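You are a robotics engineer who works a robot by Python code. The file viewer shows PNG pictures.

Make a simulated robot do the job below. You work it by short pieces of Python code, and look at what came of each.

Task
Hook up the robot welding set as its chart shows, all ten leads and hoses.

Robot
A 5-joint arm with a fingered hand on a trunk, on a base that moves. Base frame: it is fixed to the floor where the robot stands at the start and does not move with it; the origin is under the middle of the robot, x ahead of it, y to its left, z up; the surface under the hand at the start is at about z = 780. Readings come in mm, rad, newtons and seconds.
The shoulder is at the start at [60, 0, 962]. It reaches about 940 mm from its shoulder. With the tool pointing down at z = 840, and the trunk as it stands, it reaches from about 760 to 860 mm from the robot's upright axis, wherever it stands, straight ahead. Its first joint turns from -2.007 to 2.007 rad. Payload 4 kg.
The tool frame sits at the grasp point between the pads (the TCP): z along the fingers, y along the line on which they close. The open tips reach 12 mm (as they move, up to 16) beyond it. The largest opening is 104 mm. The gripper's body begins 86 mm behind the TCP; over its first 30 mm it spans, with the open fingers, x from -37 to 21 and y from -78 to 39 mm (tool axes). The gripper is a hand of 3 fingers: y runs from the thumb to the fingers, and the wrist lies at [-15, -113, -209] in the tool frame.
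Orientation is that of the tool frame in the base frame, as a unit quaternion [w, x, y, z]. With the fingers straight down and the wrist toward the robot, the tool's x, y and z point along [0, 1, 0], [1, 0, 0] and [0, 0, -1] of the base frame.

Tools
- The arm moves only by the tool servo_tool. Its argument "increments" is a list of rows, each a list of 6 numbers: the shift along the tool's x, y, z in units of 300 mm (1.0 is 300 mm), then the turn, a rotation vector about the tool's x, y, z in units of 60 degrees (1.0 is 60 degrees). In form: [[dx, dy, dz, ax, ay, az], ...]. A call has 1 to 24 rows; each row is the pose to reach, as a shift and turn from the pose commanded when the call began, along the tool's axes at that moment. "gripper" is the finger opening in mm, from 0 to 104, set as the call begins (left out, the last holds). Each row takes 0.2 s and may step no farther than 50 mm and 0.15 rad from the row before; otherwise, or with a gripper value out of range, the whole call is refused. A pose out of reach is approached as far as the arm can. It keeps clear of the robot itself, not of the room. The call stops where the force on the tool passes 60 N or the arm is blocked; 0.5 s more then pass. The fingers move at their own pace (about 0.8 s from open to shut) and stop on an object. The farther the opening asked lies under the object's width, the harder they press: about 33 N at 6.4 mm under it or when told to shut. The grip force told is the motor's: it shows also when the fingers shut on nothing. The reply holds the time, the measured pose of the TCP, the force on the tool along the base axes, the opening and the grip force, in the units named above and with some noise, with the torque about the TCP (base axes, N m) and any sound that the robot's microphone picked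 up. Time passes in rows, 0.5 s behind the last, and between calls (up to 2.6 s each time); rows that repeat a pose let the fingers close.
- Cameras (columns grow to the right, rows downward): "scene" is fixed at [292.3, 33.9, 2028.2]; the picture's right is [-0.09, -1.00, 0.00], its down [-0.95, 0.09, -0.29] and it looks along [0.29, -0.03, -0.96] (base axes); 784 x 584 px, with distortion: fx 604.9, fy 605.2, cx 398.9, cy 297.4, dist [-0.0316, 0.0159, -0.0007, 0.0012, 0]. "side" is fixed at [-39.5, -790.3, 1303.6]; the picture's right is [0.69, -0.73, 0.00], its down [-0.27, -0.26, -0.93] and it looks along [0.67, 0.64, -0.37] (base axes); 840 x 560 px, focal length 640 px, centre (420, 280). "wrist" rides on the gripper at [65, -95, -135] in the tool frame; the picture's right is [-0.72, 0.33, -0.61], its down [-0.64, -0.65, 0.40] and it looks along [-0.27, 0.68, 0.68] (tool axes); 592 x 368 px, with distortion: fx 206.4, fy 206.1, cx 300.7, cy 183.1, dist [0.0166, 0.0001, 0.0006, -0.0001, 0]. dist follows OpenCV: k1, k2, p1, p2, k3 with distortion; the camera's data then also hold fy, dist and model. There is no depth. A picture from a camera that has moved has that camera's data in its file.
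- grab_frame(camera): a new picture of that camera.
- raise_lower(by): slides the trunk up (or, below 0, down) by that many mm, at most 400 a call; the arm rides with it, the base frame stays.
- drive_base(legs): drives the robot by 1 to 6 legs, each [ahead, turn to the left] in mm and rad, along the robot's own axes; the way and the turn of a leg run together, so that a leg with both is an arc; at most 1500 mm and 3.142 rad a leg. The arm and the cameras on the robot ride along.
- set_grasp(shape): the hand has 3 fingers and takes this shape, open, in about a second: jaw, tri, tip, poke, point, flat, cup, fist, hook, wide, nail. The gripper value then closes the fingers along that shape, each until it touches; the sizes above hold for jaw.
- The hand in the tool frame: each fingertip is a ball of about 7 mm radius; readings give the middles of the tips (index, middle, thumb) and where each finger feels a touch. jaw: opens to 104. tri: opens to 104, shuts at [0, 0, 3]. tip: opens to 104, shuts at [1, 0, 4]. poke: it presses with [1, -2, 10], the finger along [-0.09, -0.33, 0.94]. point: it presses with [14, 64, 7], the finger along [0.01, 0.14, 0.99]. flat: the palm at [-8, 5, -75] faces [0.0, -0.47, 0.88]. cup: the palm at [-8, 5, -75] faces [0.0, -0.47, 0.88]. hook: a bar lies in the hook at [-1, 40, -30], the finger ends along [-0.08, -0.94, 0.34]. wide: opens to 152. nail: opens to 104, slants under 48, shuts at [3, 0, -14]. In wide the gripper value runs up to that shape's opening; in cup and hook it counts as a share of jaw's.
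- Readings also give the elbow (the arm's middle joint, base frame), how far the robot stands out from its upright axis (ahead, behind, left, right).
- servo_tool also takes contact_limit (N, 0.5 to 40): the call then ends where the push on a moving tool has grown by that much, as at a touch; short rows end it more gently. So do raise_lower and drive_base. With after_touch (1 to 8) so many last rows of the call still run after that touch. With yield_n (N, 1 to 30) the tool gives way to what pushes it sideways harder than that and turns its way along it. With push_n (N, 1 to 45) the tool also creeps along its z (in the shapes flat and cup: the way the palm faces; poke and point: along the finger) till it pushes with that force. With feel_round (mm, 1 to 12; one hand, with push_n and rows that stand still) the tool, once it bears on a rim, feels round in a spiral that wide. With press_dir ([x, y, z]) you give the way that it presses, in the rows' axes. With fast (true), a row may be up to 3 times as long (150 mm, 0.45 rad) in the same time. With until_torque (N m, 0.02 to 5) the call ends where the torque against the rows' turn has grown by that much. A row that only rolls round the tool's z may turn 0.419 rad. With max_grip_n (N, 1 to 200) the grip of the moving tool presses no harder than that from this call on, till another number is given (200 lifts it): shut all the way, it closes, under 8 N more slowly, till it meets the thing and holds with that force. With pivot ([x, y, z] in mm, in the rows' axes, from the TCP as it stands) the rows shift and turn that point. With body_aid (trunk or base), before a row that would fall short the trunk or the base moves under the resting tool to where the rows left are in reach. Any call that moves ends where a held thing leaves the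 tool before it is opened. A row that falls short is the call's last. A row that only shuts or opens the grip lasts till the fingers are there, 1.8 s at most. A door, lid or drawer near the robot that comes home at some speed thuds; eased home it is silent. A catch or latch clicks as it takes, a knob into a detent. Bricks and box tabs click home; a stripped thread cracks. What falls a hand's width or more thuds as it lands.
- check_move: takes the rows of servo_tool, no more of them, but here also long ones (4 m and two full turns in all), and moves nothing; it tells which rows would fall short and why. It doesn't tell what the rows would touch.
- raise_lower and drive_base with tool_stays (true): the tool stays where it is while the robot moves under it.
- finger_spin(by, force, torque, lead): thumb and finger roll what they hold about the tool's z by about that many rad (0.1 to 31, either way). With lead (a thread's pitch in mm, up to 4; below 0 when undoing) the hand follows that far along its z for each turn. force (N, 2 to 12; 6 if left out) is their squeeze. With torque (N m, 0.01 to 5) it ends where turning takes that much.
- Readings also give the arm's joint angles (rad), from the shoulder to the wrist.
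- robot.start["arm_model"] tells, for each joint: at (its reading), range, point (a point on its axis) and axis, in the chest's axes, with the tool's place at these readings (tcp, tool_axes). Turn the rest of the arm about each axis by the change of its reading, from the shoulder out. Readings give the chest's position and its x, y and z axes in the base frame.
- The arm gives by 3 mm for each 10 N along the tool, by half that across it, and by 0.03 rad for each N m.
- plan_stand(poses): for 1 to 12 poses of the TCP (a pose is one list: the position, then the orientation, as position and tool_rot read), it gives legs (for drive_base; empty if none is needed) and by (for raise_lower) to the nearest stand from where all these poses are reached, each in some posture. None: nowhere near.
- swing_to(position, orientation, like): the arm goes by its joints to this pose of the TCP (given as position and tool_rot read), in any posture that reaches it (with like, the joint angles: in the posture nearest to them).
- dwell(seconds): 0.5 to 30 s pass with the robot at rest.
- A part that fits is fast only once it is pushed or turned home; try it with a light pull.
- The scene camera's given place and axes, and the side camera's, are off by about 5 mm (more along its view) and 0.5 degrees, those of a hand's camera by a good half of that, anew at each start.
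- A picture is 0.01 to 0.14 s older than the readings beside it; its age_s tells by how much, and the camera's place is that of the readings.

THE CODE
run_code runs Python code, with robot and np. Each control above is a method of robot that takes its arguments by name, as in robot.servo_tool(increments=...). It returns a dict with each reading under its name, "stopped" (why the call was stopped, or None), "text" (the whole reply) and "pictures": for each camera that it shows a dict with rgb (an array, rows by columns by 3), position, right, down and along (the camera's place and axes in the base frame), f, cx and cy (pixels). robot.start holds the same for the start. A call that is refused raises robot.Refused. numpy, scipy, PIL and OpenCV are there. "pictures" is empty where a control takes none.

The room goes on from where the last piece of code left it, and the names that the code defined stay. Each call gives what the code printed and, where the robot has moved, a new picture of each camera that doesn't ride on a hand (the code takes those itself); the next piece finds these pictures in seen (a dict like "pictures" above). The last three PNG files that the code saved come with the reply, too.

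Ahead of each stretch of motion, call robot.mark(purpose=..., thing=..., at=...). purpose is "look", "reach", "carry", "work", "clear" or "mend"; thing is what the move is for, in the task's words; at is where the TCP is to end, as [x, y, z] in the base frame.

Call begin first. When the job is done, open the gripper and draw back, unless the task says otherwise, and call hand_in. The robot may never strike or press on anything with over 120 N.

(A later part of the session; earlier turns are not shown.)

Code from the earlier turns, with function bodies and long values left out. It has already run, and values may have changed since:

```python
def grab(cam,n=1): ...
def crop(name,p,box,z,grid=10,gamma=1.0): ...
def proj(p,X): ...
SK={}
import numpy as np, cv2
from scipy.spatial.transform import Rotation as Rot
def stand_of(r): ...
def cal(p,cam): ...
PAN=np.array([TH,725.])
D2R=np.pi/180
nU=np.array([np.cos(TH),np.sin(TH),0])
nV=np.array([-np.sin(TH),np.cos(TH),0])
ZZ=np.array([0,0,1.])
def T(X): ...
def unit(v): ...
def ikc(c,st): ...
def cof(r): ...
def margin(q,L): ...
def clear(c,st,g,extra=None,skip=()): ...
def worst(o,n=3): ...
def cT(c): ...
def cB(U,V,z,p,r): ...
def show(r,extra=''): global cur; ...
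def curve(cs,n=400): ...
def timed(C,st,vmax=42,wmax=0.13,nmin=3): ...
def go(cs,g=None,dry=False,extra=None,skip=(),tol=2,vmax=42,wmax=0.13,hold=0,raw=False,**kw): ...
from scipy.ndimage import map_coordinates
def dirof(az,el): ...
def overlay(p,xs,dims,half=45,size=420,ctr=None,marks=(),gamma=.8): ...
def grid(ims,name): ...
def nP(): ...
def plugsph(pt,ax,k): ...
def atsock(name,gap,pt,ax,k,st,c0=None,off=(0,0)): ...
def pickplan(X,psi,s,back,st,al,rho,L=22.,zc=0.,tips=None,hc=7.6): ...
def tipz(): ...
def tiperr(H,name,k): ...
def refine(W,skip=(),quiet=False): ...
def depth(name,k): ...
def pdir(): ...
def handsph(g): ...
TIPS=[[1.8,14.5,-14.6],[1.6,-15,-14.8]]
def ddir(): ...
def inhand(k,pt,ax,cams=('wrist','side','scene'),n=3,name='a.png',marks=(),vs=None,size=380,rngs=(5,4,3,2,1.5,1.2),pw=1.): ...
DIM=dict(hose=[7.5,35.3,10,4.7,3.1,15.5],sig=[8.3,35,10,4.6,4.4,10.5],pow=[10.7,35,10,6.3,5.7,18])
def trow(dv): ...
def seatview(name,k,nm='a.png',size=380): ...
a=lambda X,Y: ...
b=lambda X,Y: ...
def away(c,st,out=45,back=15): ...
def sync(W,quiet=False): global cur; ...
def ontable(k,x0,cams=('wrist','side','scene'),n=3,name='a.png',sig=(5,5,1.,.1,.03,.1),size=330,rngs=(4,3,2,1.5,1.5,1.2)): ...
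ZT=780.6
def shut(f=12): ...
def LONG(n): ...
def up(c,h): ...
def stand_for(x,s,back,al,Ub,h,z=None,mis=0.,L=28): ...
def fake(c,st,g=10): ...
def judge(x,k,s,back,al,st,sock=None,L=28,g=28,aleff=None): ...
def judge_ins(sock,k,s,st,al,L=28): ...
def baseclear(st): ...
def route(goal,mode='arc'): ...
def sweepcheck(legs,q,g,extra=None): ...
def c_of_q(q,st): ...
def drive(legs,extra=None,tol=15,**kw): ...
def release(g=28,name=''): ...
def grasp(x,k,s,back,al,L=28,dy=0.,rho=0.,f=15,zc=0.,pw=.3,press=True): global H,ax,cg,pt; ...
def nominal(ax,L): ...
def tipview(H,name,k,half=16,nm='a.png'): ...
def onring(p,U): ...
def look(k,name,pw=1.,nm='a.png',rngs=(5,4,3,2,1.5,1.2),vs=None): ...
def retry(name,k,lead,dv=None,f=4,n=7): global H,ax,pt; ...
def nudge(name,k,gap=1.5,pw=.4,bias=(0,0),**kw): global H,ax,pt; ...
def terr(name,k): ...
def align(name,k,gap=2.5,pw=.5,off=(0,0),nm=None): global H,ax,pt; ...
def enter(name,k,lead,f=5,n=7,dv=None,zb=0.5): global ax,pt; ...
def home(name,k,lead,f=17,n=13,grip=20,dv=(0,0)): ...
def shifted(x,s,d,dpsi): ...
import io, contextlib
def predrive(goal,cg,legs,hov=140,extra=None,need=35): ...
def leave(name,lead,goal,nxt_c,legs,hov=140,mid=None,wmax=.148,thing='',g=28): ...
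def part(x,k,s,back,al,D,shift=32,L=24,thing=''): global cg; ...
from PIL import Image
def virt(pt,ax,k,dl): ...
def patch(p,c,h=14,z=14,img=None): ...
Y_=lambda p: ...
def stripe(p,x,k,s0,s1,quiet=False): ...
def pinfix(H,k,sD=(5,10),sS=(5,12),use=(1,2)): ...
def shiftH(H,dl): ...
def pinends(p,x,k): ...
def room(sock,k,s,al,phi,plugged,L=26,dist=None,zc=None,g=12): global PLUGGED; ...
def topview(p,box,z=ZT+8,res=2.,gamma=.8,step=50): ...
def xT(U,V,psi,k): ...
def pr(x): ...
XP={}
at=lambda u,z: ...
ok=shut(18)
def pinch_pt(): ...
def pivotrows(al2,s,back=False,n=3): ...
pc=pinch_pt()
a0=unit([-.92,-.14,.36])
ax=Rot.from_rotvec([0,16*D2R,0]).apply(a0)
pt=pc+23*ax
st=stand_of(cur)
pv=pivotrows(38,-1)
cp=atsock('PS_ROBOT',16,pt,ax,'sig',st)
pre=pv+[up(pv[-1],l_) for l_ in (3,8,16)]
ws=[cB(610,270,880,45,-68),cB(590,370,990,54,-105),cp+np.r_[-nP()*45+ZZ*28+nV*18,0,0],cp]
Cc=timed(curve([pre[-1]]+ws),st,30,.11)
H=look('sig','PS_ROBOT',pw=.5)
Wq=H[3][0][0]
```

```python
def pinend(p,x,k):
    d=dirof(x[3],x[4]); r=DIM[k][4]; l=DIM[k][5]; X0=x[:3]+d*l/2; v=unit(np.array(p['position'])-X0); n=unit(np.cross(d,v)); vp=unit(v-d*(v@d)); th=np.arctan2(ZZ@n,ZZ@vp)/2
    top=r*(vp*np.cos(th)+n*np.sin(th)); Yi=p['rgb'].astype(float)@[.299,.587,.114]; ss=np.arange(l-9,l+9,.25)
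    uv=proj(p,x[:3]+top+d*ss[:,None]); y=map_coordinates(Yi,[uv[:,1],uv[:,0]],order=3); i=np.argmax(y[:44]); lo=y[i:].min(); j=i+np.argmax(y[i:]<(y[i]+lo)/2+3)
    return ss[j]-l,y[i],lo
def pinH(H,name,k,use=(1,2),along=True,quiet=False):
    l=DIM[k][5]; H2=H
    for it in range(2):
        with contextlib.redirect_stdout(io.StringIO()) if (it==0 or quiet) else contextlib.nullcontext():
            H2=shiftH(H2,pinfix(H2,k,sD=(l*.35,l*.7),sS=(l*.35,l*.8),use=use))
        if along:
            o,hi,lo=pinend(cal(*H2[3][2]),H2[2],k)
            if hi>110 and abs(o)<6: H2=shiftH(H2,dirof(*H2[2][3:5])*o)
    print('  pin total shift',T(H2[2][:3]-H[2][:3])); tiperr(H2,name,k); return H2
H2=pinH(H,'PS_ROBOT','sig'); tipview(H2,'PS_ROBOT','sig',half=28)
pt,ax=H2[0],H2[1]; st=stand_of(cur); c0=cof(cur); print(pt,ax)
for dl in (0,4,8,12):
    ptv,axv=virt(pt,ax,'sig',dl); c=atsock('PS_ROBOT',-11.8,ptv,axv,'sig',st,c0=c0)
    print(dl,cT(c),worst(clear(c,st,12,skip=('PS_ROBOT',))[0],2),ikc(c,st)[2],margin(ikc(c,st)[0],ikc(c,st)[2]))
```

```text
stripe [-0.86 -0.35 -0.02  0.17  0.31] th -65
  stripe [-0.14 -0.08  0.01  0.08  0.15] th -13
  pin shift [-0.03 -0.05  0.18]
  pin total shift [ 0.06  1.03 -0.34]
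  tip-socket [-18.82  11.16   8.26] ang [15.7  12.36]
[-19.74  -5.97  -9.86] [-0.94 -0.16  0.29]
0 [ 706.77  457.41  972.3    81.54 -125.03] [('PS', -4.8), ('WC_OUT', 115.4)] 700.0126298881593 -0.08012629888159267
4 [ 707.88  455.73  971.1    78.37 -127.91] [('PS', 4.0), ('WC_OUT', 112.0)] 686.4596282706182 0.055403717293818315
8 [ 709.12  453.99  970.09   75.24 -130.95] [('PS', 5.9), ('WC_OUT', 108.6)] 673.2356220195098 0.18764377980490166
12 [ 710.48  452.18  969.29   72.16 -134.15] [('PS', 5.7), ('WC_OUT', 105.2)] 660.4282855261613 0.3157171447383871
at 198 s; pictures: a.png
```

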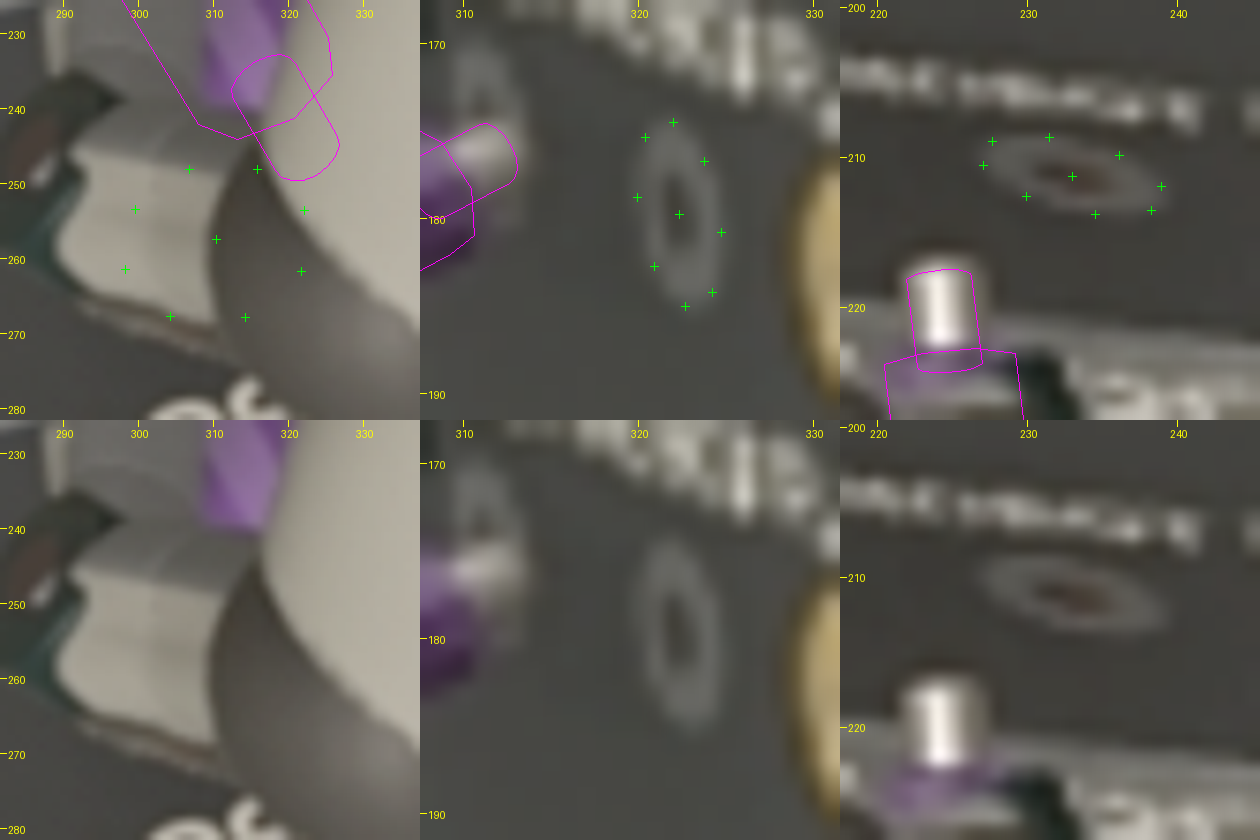

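```python
DIM['sig'][4]=4.4
def approach(name,k,dl=0.,gap=3.,use=(1,2),half=18,**kw):
    global pt,ax,H
    pt,ax=H[0],H[1]; sync(H[3][0][0],True); st=stand_of(cur); c0=cof(cur); ptv,axv=virt(pt,ax,k,dl)
    cp=atsock(name,gap,ptv,axv,k,st,c0=c0)
    go([cp],vmax=8,wmax=.075,tol=-3,**kw); return see(name,k,use,half)
def see(name,k,use=(1,2),half=18,pw=.5):
    global H,H3
    H3=look(k,name,pw=pw,nm=None,rngs=(3,2,1.5,1.2,1.2)); sync(H3[3][0][0],True); H=pinH(H3,name,k,use); tipview(H,name,k,half=half); return terr(name,k)
sync(H[3][0][0],True); H=shiftH(H,H2[2][:3]-H[2][:3])
approach('PS_ROBOT','sig',6)
```

```text
rows 6 clear [('PS', 21.0), ('WC_OUT', 110.5), ('WF', 123.7), ('WC_BACK', 146.8)] margin 0.26
t 199.2 stop None c [ 693.19  454.2   971.4    76.61 -129.92] st [  -9.63  661.27   56.68 1062.3 ] F [-0.54 -0.32 -1.5 ] g 8.9 17.6 
    touch : [[4.0, 7.6, -13.4], None, [2.3, -9.1, -15.5]]
    joints allow a turn about the tool's z of : [0.0, 0.0]
   err [-0.49 -0.71  0.81 -0.16 -0.14]
  rings ['PS_PLUS', 'PS_MINUS', 'WF_CONTROL'] shift [-0.32  0.47 -0.93] [ 0.05  0.02 -0.01] res 0.06
  fit face [708.08 462.59 986.32] az 3.3 el 7.5 roll -46 n [65, 28, 26] med 0.64 sd [0.22 0.22 0.55] [0.38 1.09] 
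  in hand [-18.94  -7.51  -9.62] [-0.943, -0.202, 0.263] offset y,out [-1.08 -1.05] L 23.2
  tip-socket [-3.7  -1.78  1.95] ang [3.57 7.5 ]
  stripe [-0.55 -0.14  0.08  0.15  0.19] th -72
  stripe [-0.13  0.07  0.09 -0.01 -0.03] th -17
  pin shift [-0.01 -0.02  0.06]
  pin total shift [ 0.93  1.55 -2.02]
  tip-socket [-2.77 -0.23 -0.07] ang [3.57 7.5 ]
at 199 s; pictures: scene, side, a.png
```

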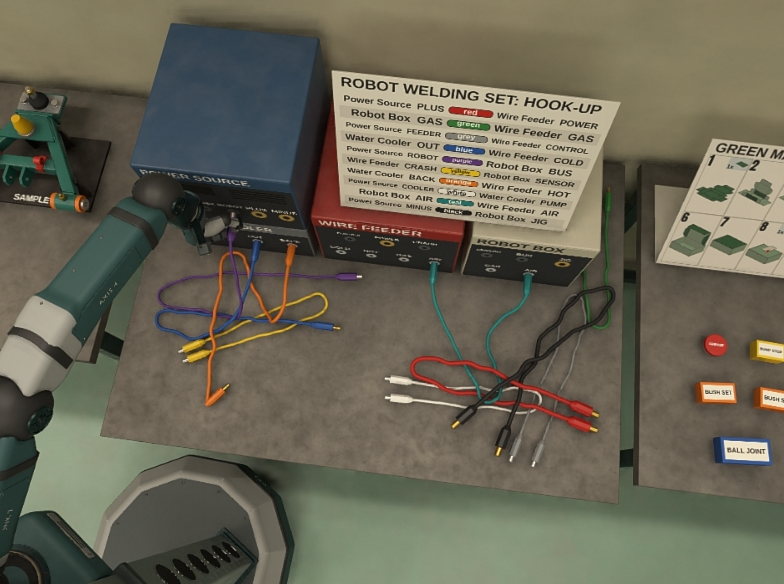

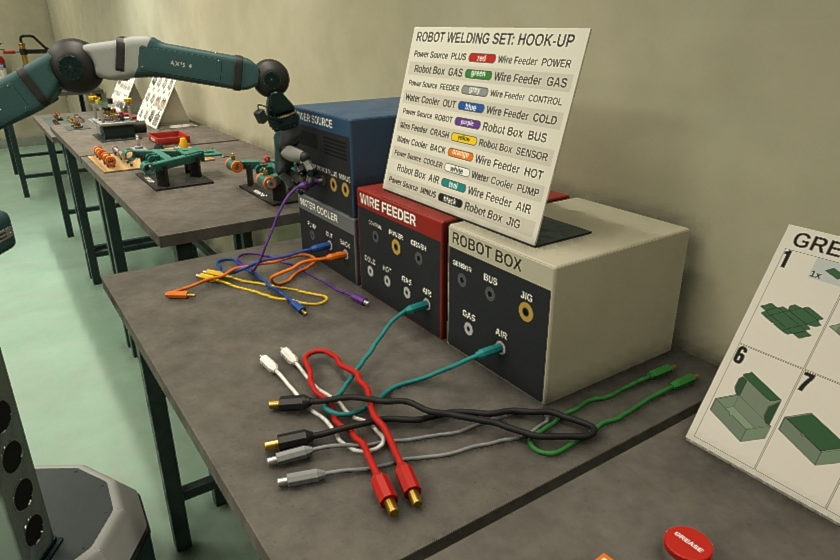

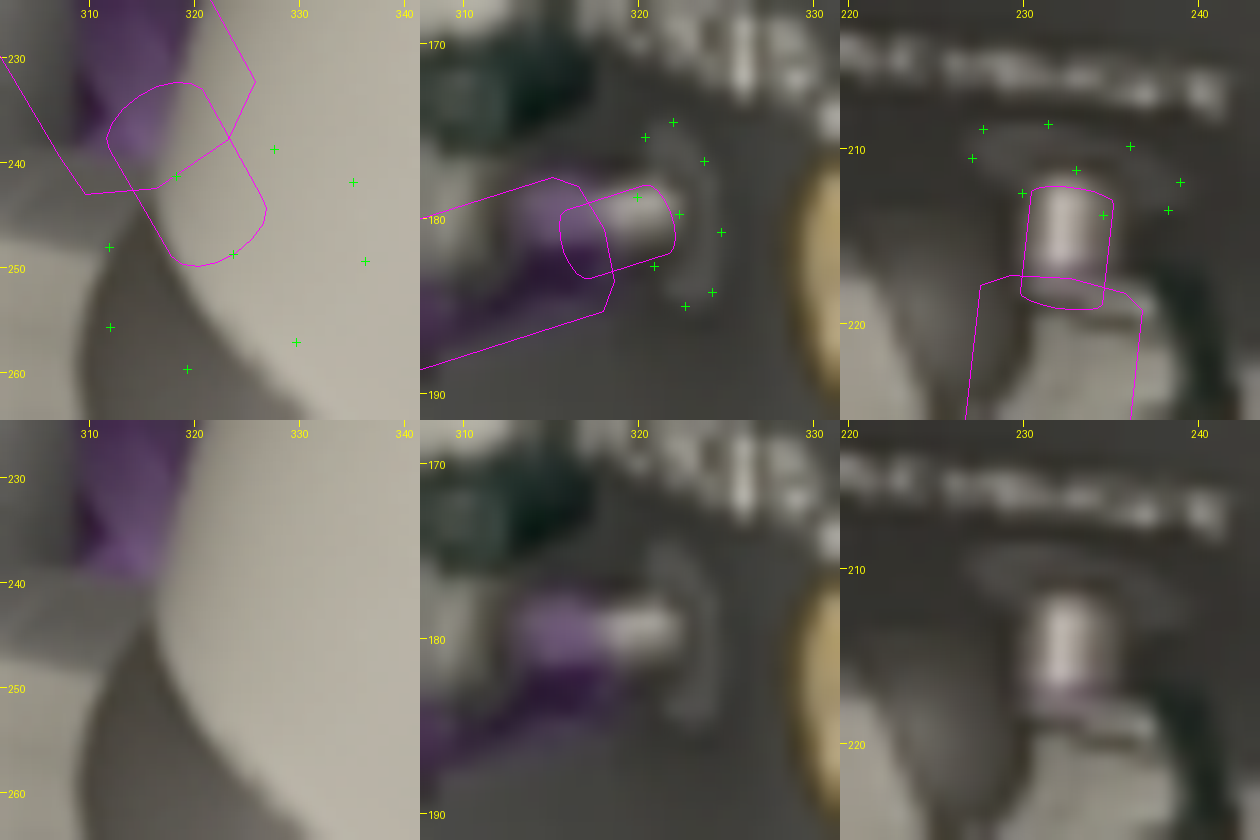

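```python
Sc=cal(grab('scene',8),'scene'); Dc=cal(grab('side',8),'side')
ims=[]
for nm_,g0 in (('grey1',xT(349,-130,162,'sig')),('grey2',xT(343,-174,160,'sig')),('yellow2',xT(464,556,117,'sig')),('purple1',XP['purple1'])):
    xx=ontable('sig',g0,cams=('side','scene'),name=None,sig=(6,6,.3,.1,.01,.3),n=6); XP[nm_]=xx
    print(nm_,pr(xx)); stripe(Dc,xx,'sig',4,8); stripe(Sc,xx,'sig',4,8)
    ims.append([overlay(p_,[xx],[DIM['sig']],half=16,size=330,ctr=xx[:3]+dirof(xx[3],0)*4,gamma=.7) for p_ in (Dc,Sc)])
grid([ims[0]+ims[1],ims[2]+ims[3]],'b.png')
```

```text
fit face [ 349.74 -128.04  787.89] az 165.2 el -4.5 roll 43 n [64, 31] med 0.47 sd [0.17 0.19 0.2 ] [0.53 0.5 ] 
grey1 [ 349.7 -128.   787.9  165.2   -4.5   42.6]
  stripe [0.38 0.33 0.18 0.21 0.33] th 53
  stripe [-2.21 -2.35 -2.29 -2.1  -2.02] th -9
  fit face [ 344.55 -173.95  786.94] az 162.7 el 1.4 roll 7 n [79, 33] med 0.49 sd [0.16 0.2  0.2 ] [0.59 0.57] 
grey2 [ 344.6 -174.   786.9  162.7    1.4    7.1]
  stripe [0.8  0.8  0.69 0.7  0.67] th 52
  stripe [-2.2  -2.18 -2.11 -2.07 -2.12] th -11
  fit face [462.77 555.43 791.25] az 119.2 el 0.1 roll -1 n [40, 52] med 0.64 sd [0.26 0.44 0.29] [0.61 0.47] 
yellow2 [462.8 555.4 791.2 119.2   0.1  -0.9]
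  stripe [ 0.33 -0.   -0.44 -0.93 -1.32] th 62
  stripe [0.97 0.66 0.27 0.64 0.92] th 17
  fit face [685.03 234.99 791.96] az -86.7 el 4.8 roll 16 n [41, 55] med 0.59 sd [0.29 0.27 0.22] [0.56 0.45] 
purple1 [685.  235.  792.  -86.7   4.8  15.8]
  stripe [1.97 1.92 1.89 1.9  1.96] th -55
  stripe [-0.66 -0.78 -0.86 -0.88 -0.89] th -19
at 199 s; pictures: b.png
```

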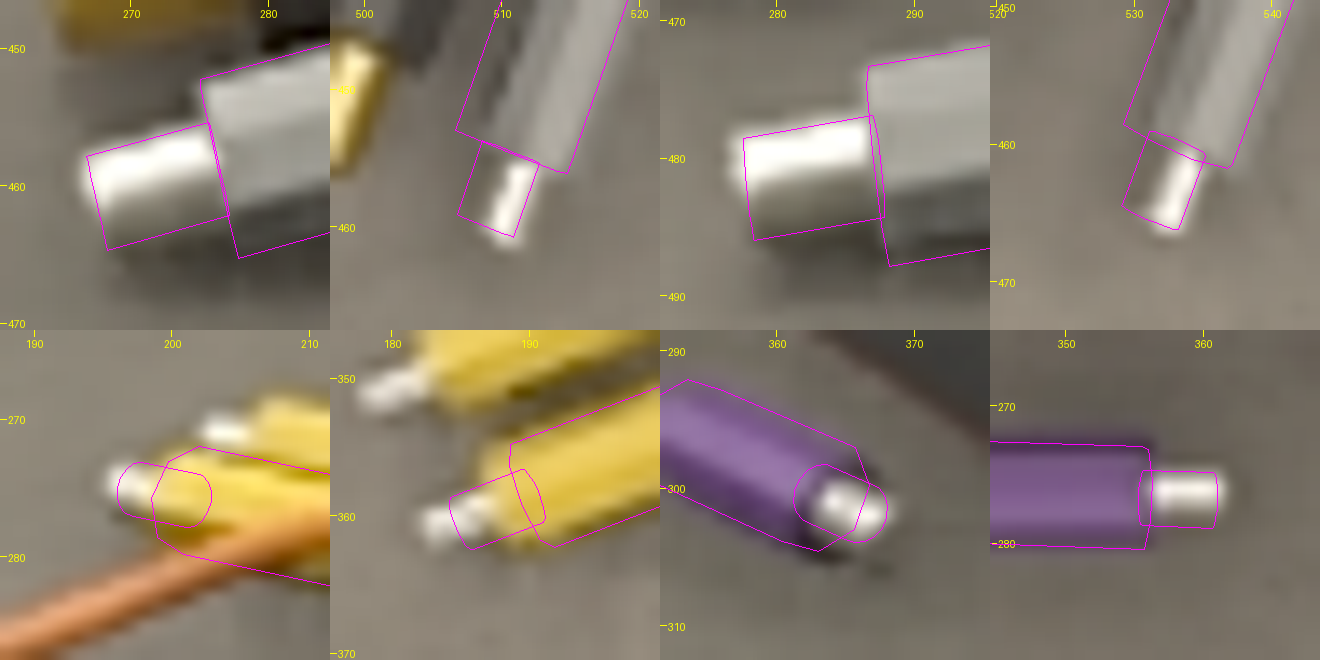

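```python
def start(name,k,lead,dv=(0,0),f=4.5,n=8,use=(1,2)):
    global pt,ax
    pt,ax=H[0],H[1]; e0=depth(name,k)
    robot.mark(purpose='work',thing='%s plug into %s'%(lead,LONG(name)),at=(np.array(cur['position'])+nP()*(DIM[k][5]-e0[0])).tolist())
    d=dv[0]*np.cross(ZZ,nP())+dv[1]*ZZ
    if np.linalg.norm(d)>.8 and e0[0]>-3.2: show(robot.servo_tool(increments=[trow(d)])); d=d*0
    show(robot.servo_tool(increments=[trow(d)]*n,push_n=f,press_dir=pdir())); W=grab('wrist',4); sync(W,True)
    e=depth(name,k); print('from',e0,'to',e,'F %.1f'%(np.array(cur['ft_force'])@nP())); return e
def ideal(name,k,dep,half=40,size=440):
    vs=[cal(refine(grab('wrist',4),quiet=True),'wrist'),cal(grab('side',6),'side'),cal(grab('scene',6),'scene')]
    xi=np.r_[SK[name]+nP()*(dep-DIM[k][5]),PAN[0],0,H[2][5]]; ctr=SK[name]-nP()*25
    grid([[overlay(p,[xi],[DIM[k]],half=half,size=size,ctr=ctr,gamma=.7) for p in vs],[overlay(p,[],[],half=half/2,size=size,ctr=SK[name]-nP()*8,gamma=.6) for p in vs]],'a.png')
e=start('PS_ROBOT','sig','purple',dv=(.4,0)); ideal('PS_ROBOT','sig',e[0])
```

```text
t 201.1 stop None c [ 698.79  453.35  971.8    76.52 -129.89] st [  -9.82  661.23   56.68 1062.3 ] F [-3.67 -0.07  0.3 ] g 9.3 17.7 
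    mean force : [-1.59, 0.15, -0.46]
    touch : [[4.3, 7.0, -14.3], None, [3.5, -9.1, -14.4]]
    joints allow a turn about the tool's z of : [0.0, 0.0]
from [-2.77 -0.23 -0.07] to [ 3.26 -0.8   0.84] F -3.7
at 201 s; pictures: scene, side, a.png
```

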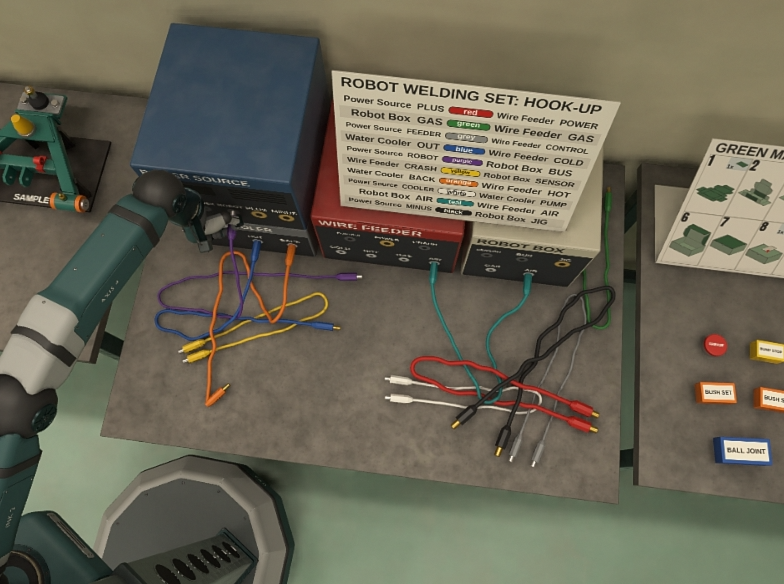

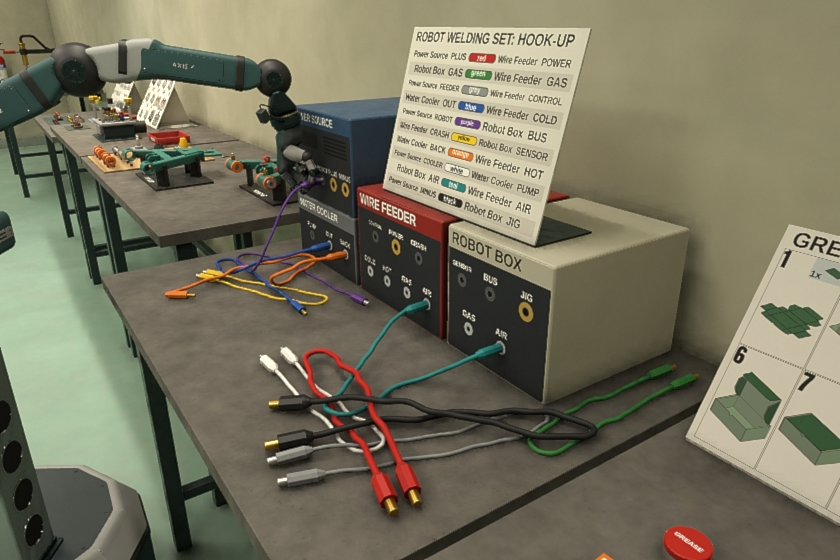

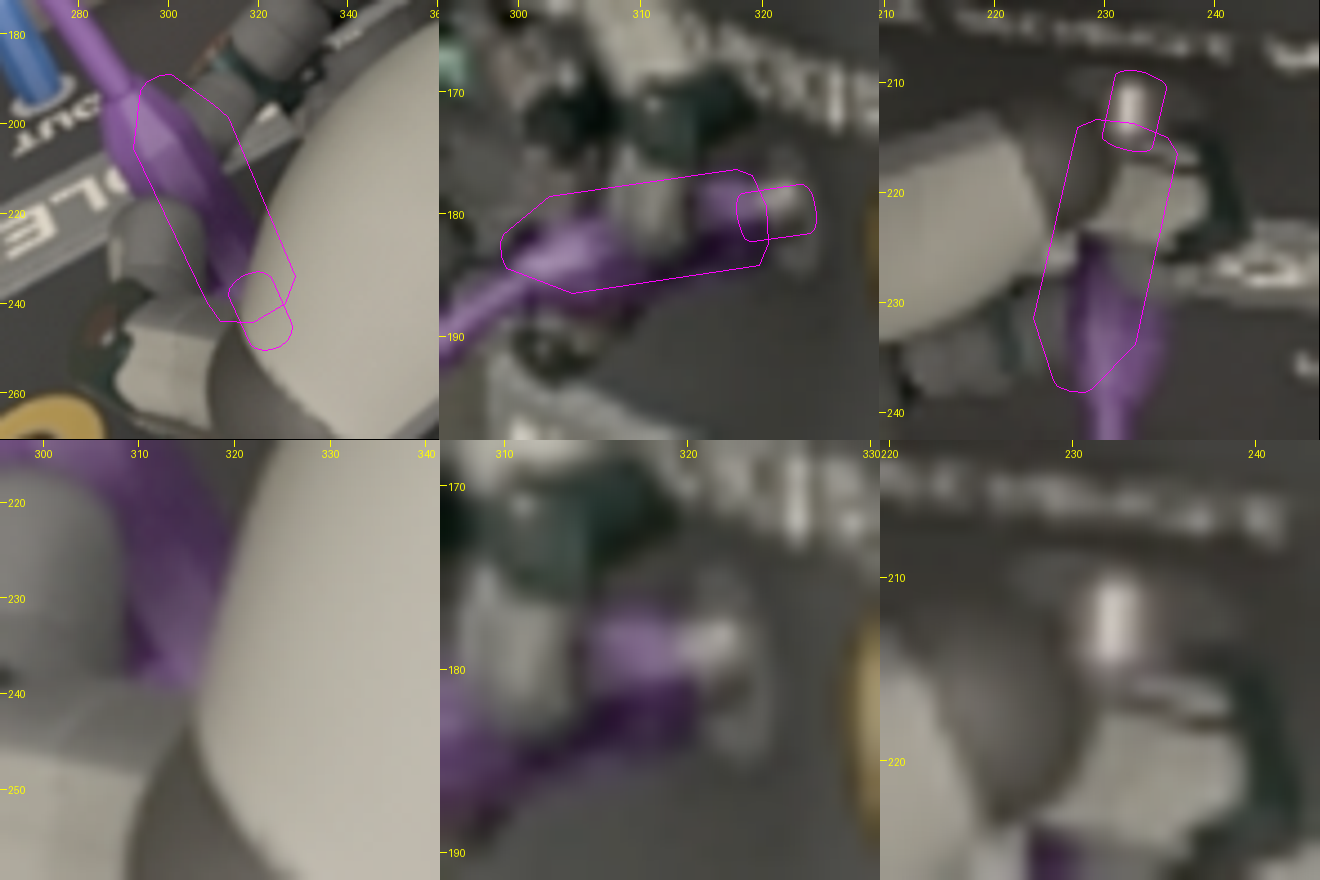

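```python
def square(name,k,dv,f=6,n=6):
    d=dv[0]*np.cross(ZZ,nP())+dv[1]*ZZ
    show(robot.servo_tool(increments=[trow(d*t) for t in (.15,.4,.7,.92,1,1)[:n]],push_n=f,press_dir=pdir())); print(depth(name,k))
square('PS_ROBOT','sig',(3.3,3.3))
ok=home('PS_ROBOT','sig','purple',f=17,n=13); print(ok); ideal('PS_ROBOT','sig',11.8)
```

```text
t 202.6 stop None c [ 699.9   456.76  973.5    76.58 -129.6 ] st [  -9.47  661.     56.68 1062.3 ] F [-1.44 -0.92 -2.3 ] g 9.3 17.8 
    touch : [[2.9, 7.3, -13.2], None, [3.1, -8.7, -14.4]]
    joints allow a turn about the tool's z of : [0.0, 0.0]
[3.61 1.82 2.39]
t 205.3 stop None c [ 708.76  457.43  974.7    76.87 -128.95] st [ -12.17  660.73   56.68 1061.9 ] F [-14.8    0.82  -4.8 ] g 9.6 20.0 
    mean force : [-9.7, 1.82, -3.27]
    touch : [[2.3, 6.2, -11.6], None, [3.4, -8.9, -14.7]]
    joints allow a turn about the tool's z of : [0.0, 0.0]
    heard : snap
depth [12.57  2.32  3.53] [[3.0, 11.2, -14.4], [-8.4, -2.3, -59.1], [5.3, -14.8, -14.4]]
True
at 205 s; pictures: scene, side, a.png
```

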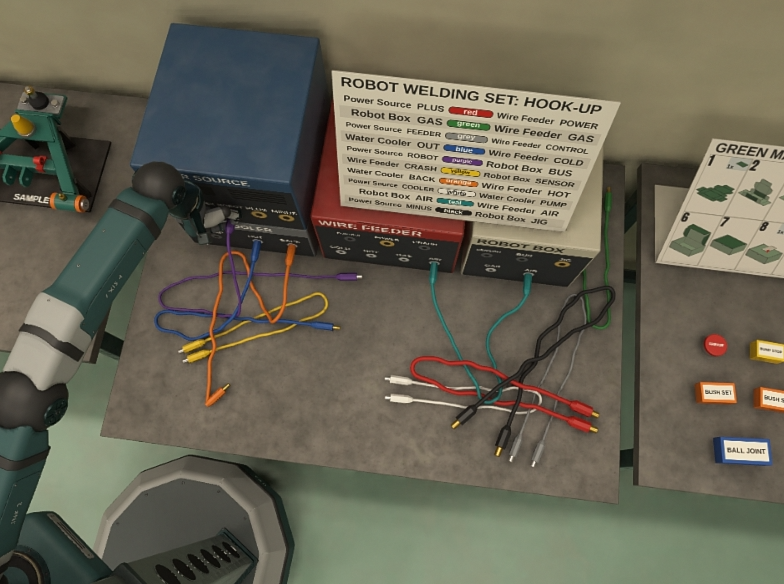

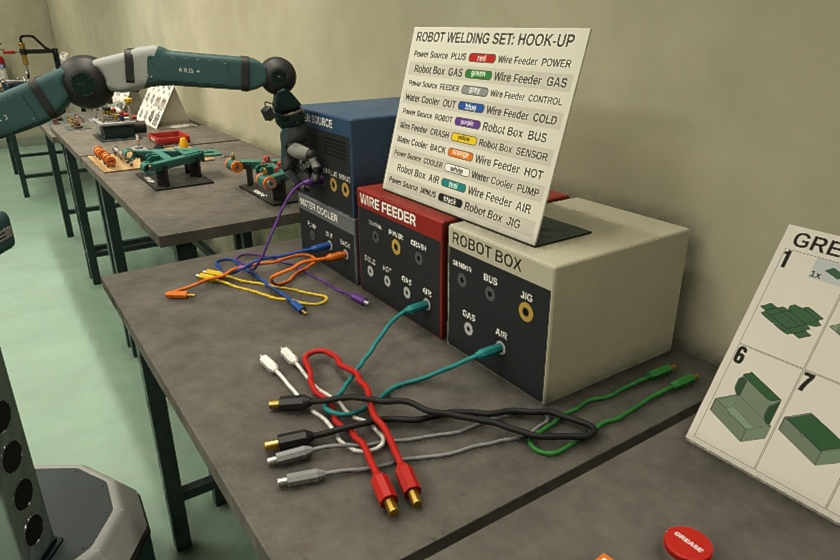

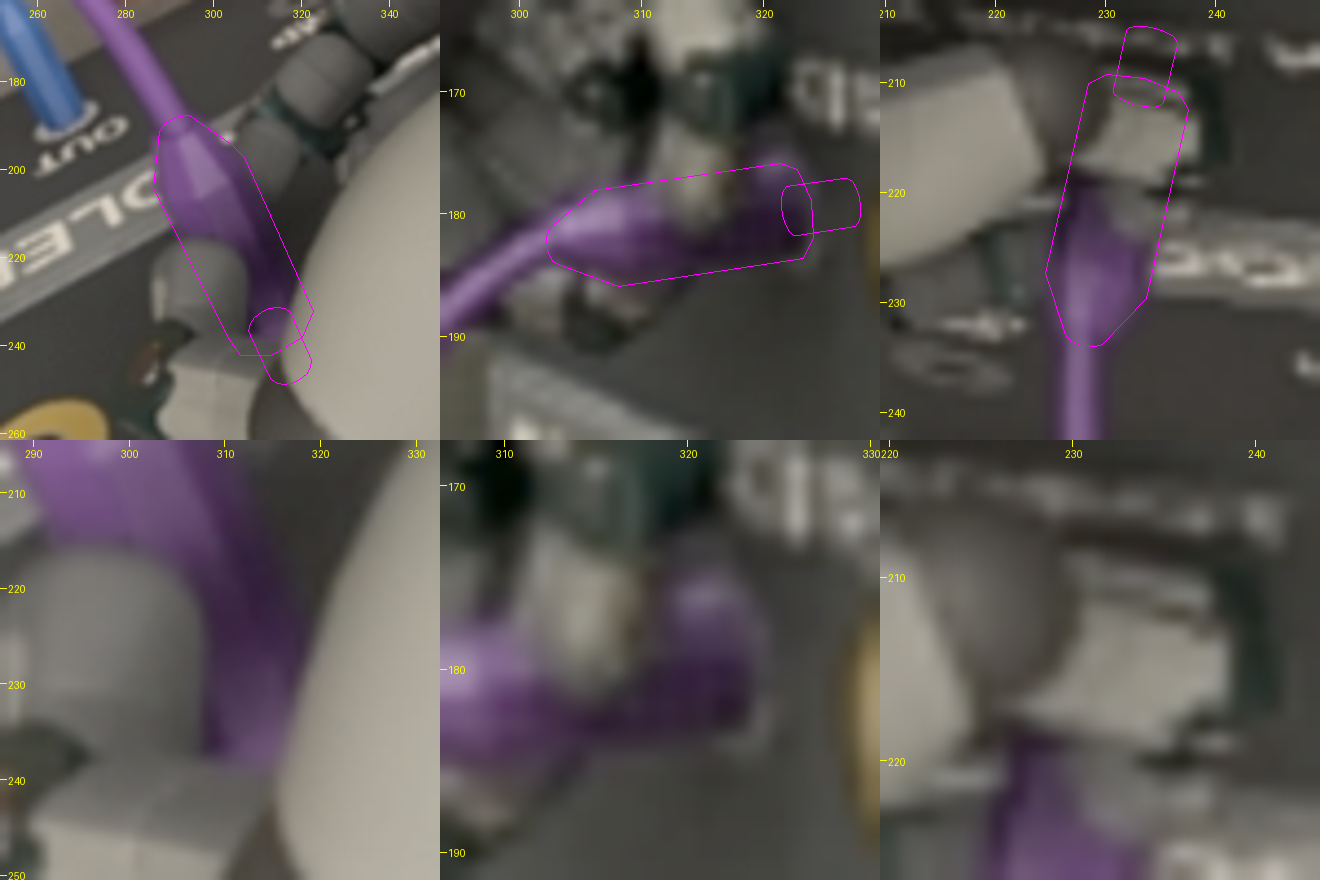

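```python
for g_ in (28,40,48,60,80,104):
    h_=handsph(g_); h_=h_[0] if isinstance(h_,tuple) else h_
    print(g_,np.round(h_[[0,2,5,8,15,19],:3],0).tolist())
print(TIPS if not callable(TIPS) else [TIPS(g_) for g_ in (28,48,70)])
print(robot.start['fingertips'],robot.start['shape'])
x=ontable('sig',xT(687,234,-84,'sig'),cams=('side','scene'),sig=(4,4,.3,.1,.01,.3)); print(pr(x))
Sc=cal(grab('scene',6),'scene'); topview(Sc,(330,740,150,720),res=2).save('b.png')
```

```text
28 [[2.0, 21.0, -15.0], [2.0, -22.0, -15.0], [3.0, 40.0, -21.0], [8.0, 43.0, -44.0], [1.0, -43.0, -19.0], [0.0, -48.0, -57.0]]
40 [[2.0, 27.0, -15.0], [2.0, -28.0, -15.0], [3.0, 46.0, -21.0], [8.0, 47.0, -44.0], [1.0, -49.0, -19.0], [0.0, -52.0, -57.0]]
48 [[1.0, 31.0, 4.0], [0.0, -31.0, 3.0], [8.0, 32.0, -36.0], [11.0, 30.0, -64.0], [0.0, -29.0, -69.0], [-14.0, 32.0, -28.0]]
60 [[1.0, 37.0, 4.0], [0.0, -37.0, 3.0], [8.0, 34.0, -36.0], [11.0, 31.0, -64.0], [0.0, -30.0, -69.0], [-14.0, 32.0, -28.0]]
80 [[1.0, 47.0, 4.0], [0.0, -47.0, 3.0], [8.0, 38.0, -37.0], [11.0, 32.0, -64.0], [0.0, -32.0, -69.0], [-14.0, 32.0, -28.0]]
104 [[1.0, 59.0, 4.0], [0.0, -59.0, 3.0], [8.0, 43.0, -38.0], [11.0, 34.0, -65.0], [0.0, -34.0, -69.0], [-14.0, 32.0, -28.0]]
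[[1.8, 14.5, -14.6], [1.6, -15, -14.8]]
[[6.0, 57.7, 3.0], [-11.1, 59.0, 3.3], [-0.2, -58.8, 1.9]] jaw
  fit face [686.91 234.67 789.41] az -83.1 el -0.2 roll -21 n [38, 59] med 0.27 sd [0.28 0.24 0.29] [0.57 0.53] 
[686.9 234.7 789.4 -83.1  -0.2 -21.3]
at 205 s; pictures: a.png, b.png
```

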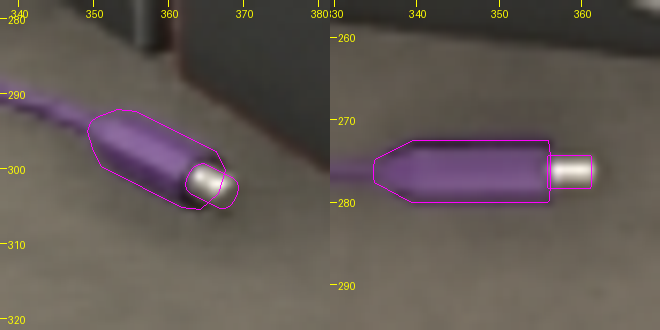

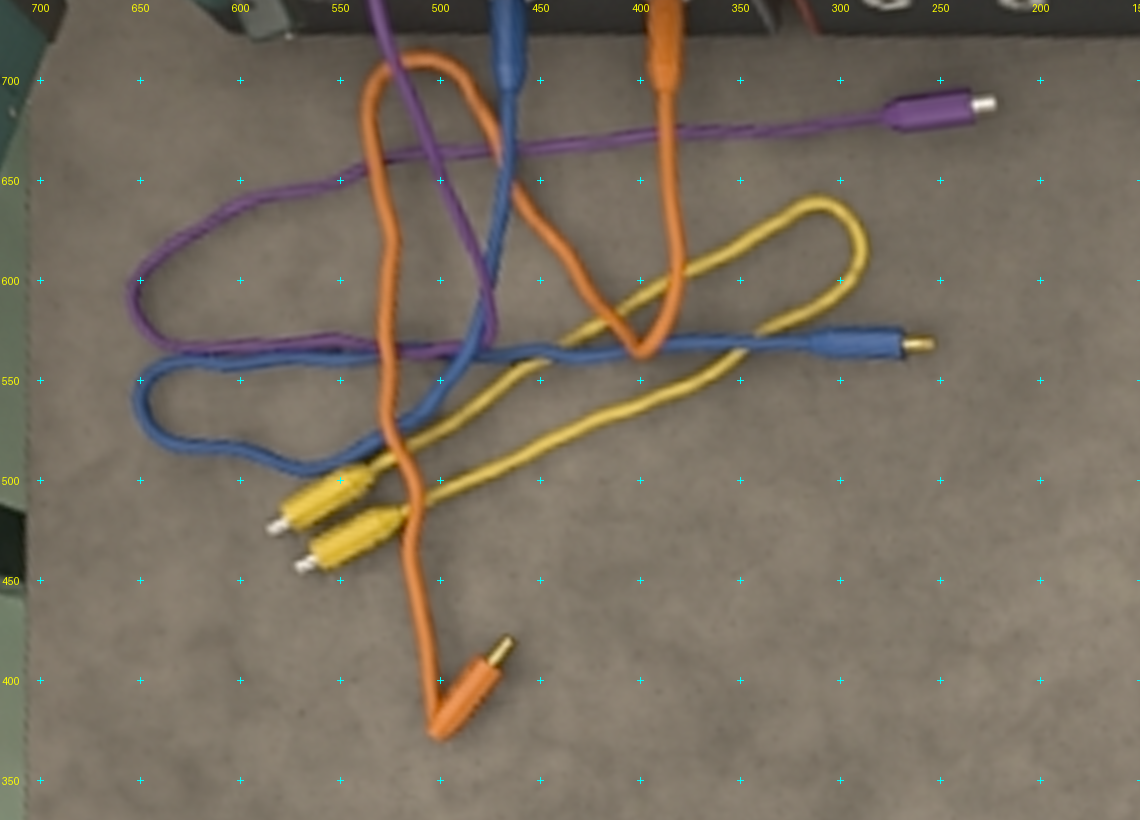

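```python
XP['purple1']=x; st=stand_of(cur)
cg=pickplan(np.r_[x[:2],ZT+8.],x[3],-1,False,st,30*D2R,0,L=30,hc=8.8)[0]
ch=cg+np.r_[nU*(-40)+ZZ*62,0,0]; print(cT(ch))
c0=cof(cur); w2=cB(630,405,1010,62,-105); w3=cB(630,300,930,50,-62)
go([away(c0,st,25,5),away(c0,st,55,20),w2],skip=('PS_ROBOT',),dry=True)
release(28,'purple plug in Power Source ROBOT'); c0=cof(cur); st=stand_of(cur)
robot.mark(purpose='reach',thing='second purple plug',at=cg[:3].tolist())
Cc=timed(curve([c0,away(c0,st,25,5),away(c0,st,55,20),w2,w3,up(ch,20),ch]),st,42,.148); print(len(Cc))
go(list(Cc[:5]),raw=True,skip=('PS_ROBOT',),tol=0)
go(list(Cc[5:]),raw=True,g=80,tol=0); print(cur['fingertips'],tipz())
Dc=cal(grab('side',6),'side'); crop('a.png',Dc,(270,200,400,330),7,10,.8)
Wq=grab('wrist',4); Image.fromarray(Wq['rgb']).resize((1184,736),Image.LANCZOS).save('w.png')
```

```text
[643.58 255.63 839.66  43.76 -43.81]
rows 8 clear [('PS', 9.4), ('WC_OUT', 130.2), ('WF', 134.0), ('WC_BACK', 159.8)] margin 0.13
t 206.2 stop None c [ 708.48  457.78  976.3    76.75 -129.02] st [  -9.85  660.41   56.79 1062.2 ] F [0.52 0.42 0.4 ] g 27.5 0.2 
    joints allow a turn about the tool's z of : [0.0, 0.0]
17
rows 5 clear [('PS', 8.2), ('WC_OUT', 127.9), ('WF', 130.8), ('WC_BACK', 167.3)] margin 0.16
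t 207.7 stop None c [ 647.27  429.42 1009.4    66.43 -111.81] st [  -9.73  660.33   56.68 1062.1 ] F [-0.39 -0.08  0.  ] g 28.4 0.1 
    joints allow a turn about the tool's z of : [0.0, 0.0]
   err [-1.45 -1.96 -1.39 -0.03 -0.01]
rows 12 clear [('PS_ROBOT', -0.1), ('WF', 20.8), ('PS', 36.2), ('tips', 48.1)] margin 0.35
Traceback (most recent call last):
  File "code115", line 10, in <module>
    go(list(Cc[5:]),raw=True,g=80,tol=0); print(cur['fingertips'],tipz())
    ~~^^^^^^^^^^^^^^^^^^^^^^^^^^^^^^^^^^
AssertionError: unsafe
at 208 s; pictures: scene, side
```

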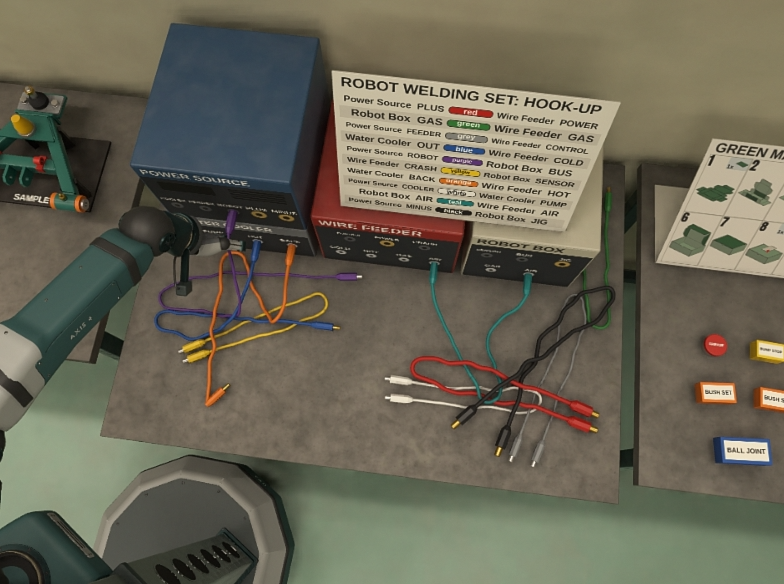

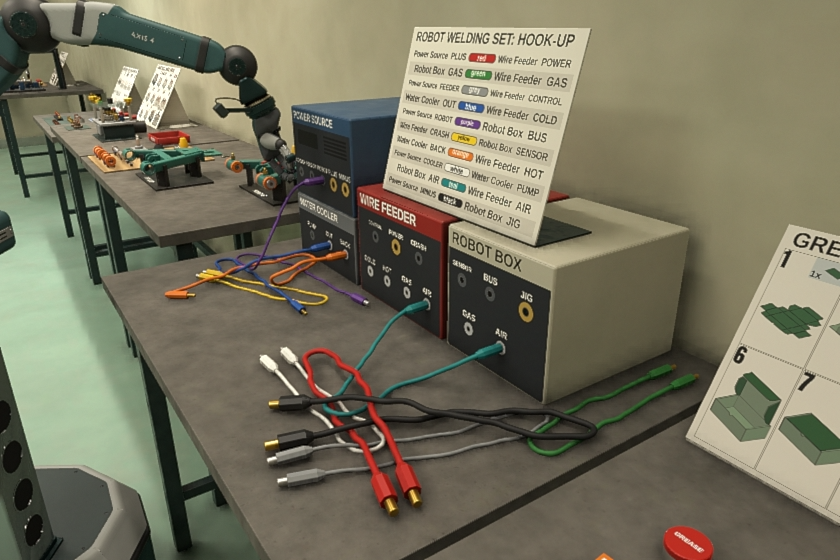

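```python
go(list(Cc[5:8]),raw=True,tol=0)
go(list(Cc[8:]),raw=True,g=80,tol=0); print(cur['fingertips'],tipz())
Dc=cal(grab('side',6),'side'); crop('a.png',Dc,(270,200,400,330),7,10,.8)
Wq=grab('wrist',4); Image.fromarray(Wq['rgb']).resize((1184,736),Image.LANCZOS).save('w.png')
```

```text
rows 3 clear [('PS_ROBOT', 1.0), ('PS', 54.5), ('WF', 109.4), ('WC_OUT', 124.3)] margin 0.52
t 208.8 stop None c [632.76 380.19 987.4   59.06 -93.37] st [ -10.05  660.36   56.68 1062.1 ] F [-0.06 -0.22  0.3 ] g 28.4 0.1 
    joints allow a turn about the tool's z of : [0.175, 0.0]
   err [1.04 2.67 0.12 0.07 0.01]
rows 9 clear [('WF', 20.8), ('PS_ROBOT', 26.4), ('PS', 36.2), ('tips', 48.1)] margin 0.35
t 211.1 stop None c [644.98 254.04 840.3   43.73 -43.85] st [  -9.93  660.29   56.68 1062.1 ] F [-0.55  0.19 -0.4 ] g 78.0 0.0 
    joints allow a turn about the tool's z of : [0.0, 0.0]
   err [ 1.4  -1.59  0.64 -0.03 -0.04]
[[-0.2, 47.5, 4.4], [-8.5, -4.5, -48.5], [-0.3, -47.8, 2.6]] [55.99 57.6 ]
at 211 s; pictures: scene, side, a.png, w.png
```

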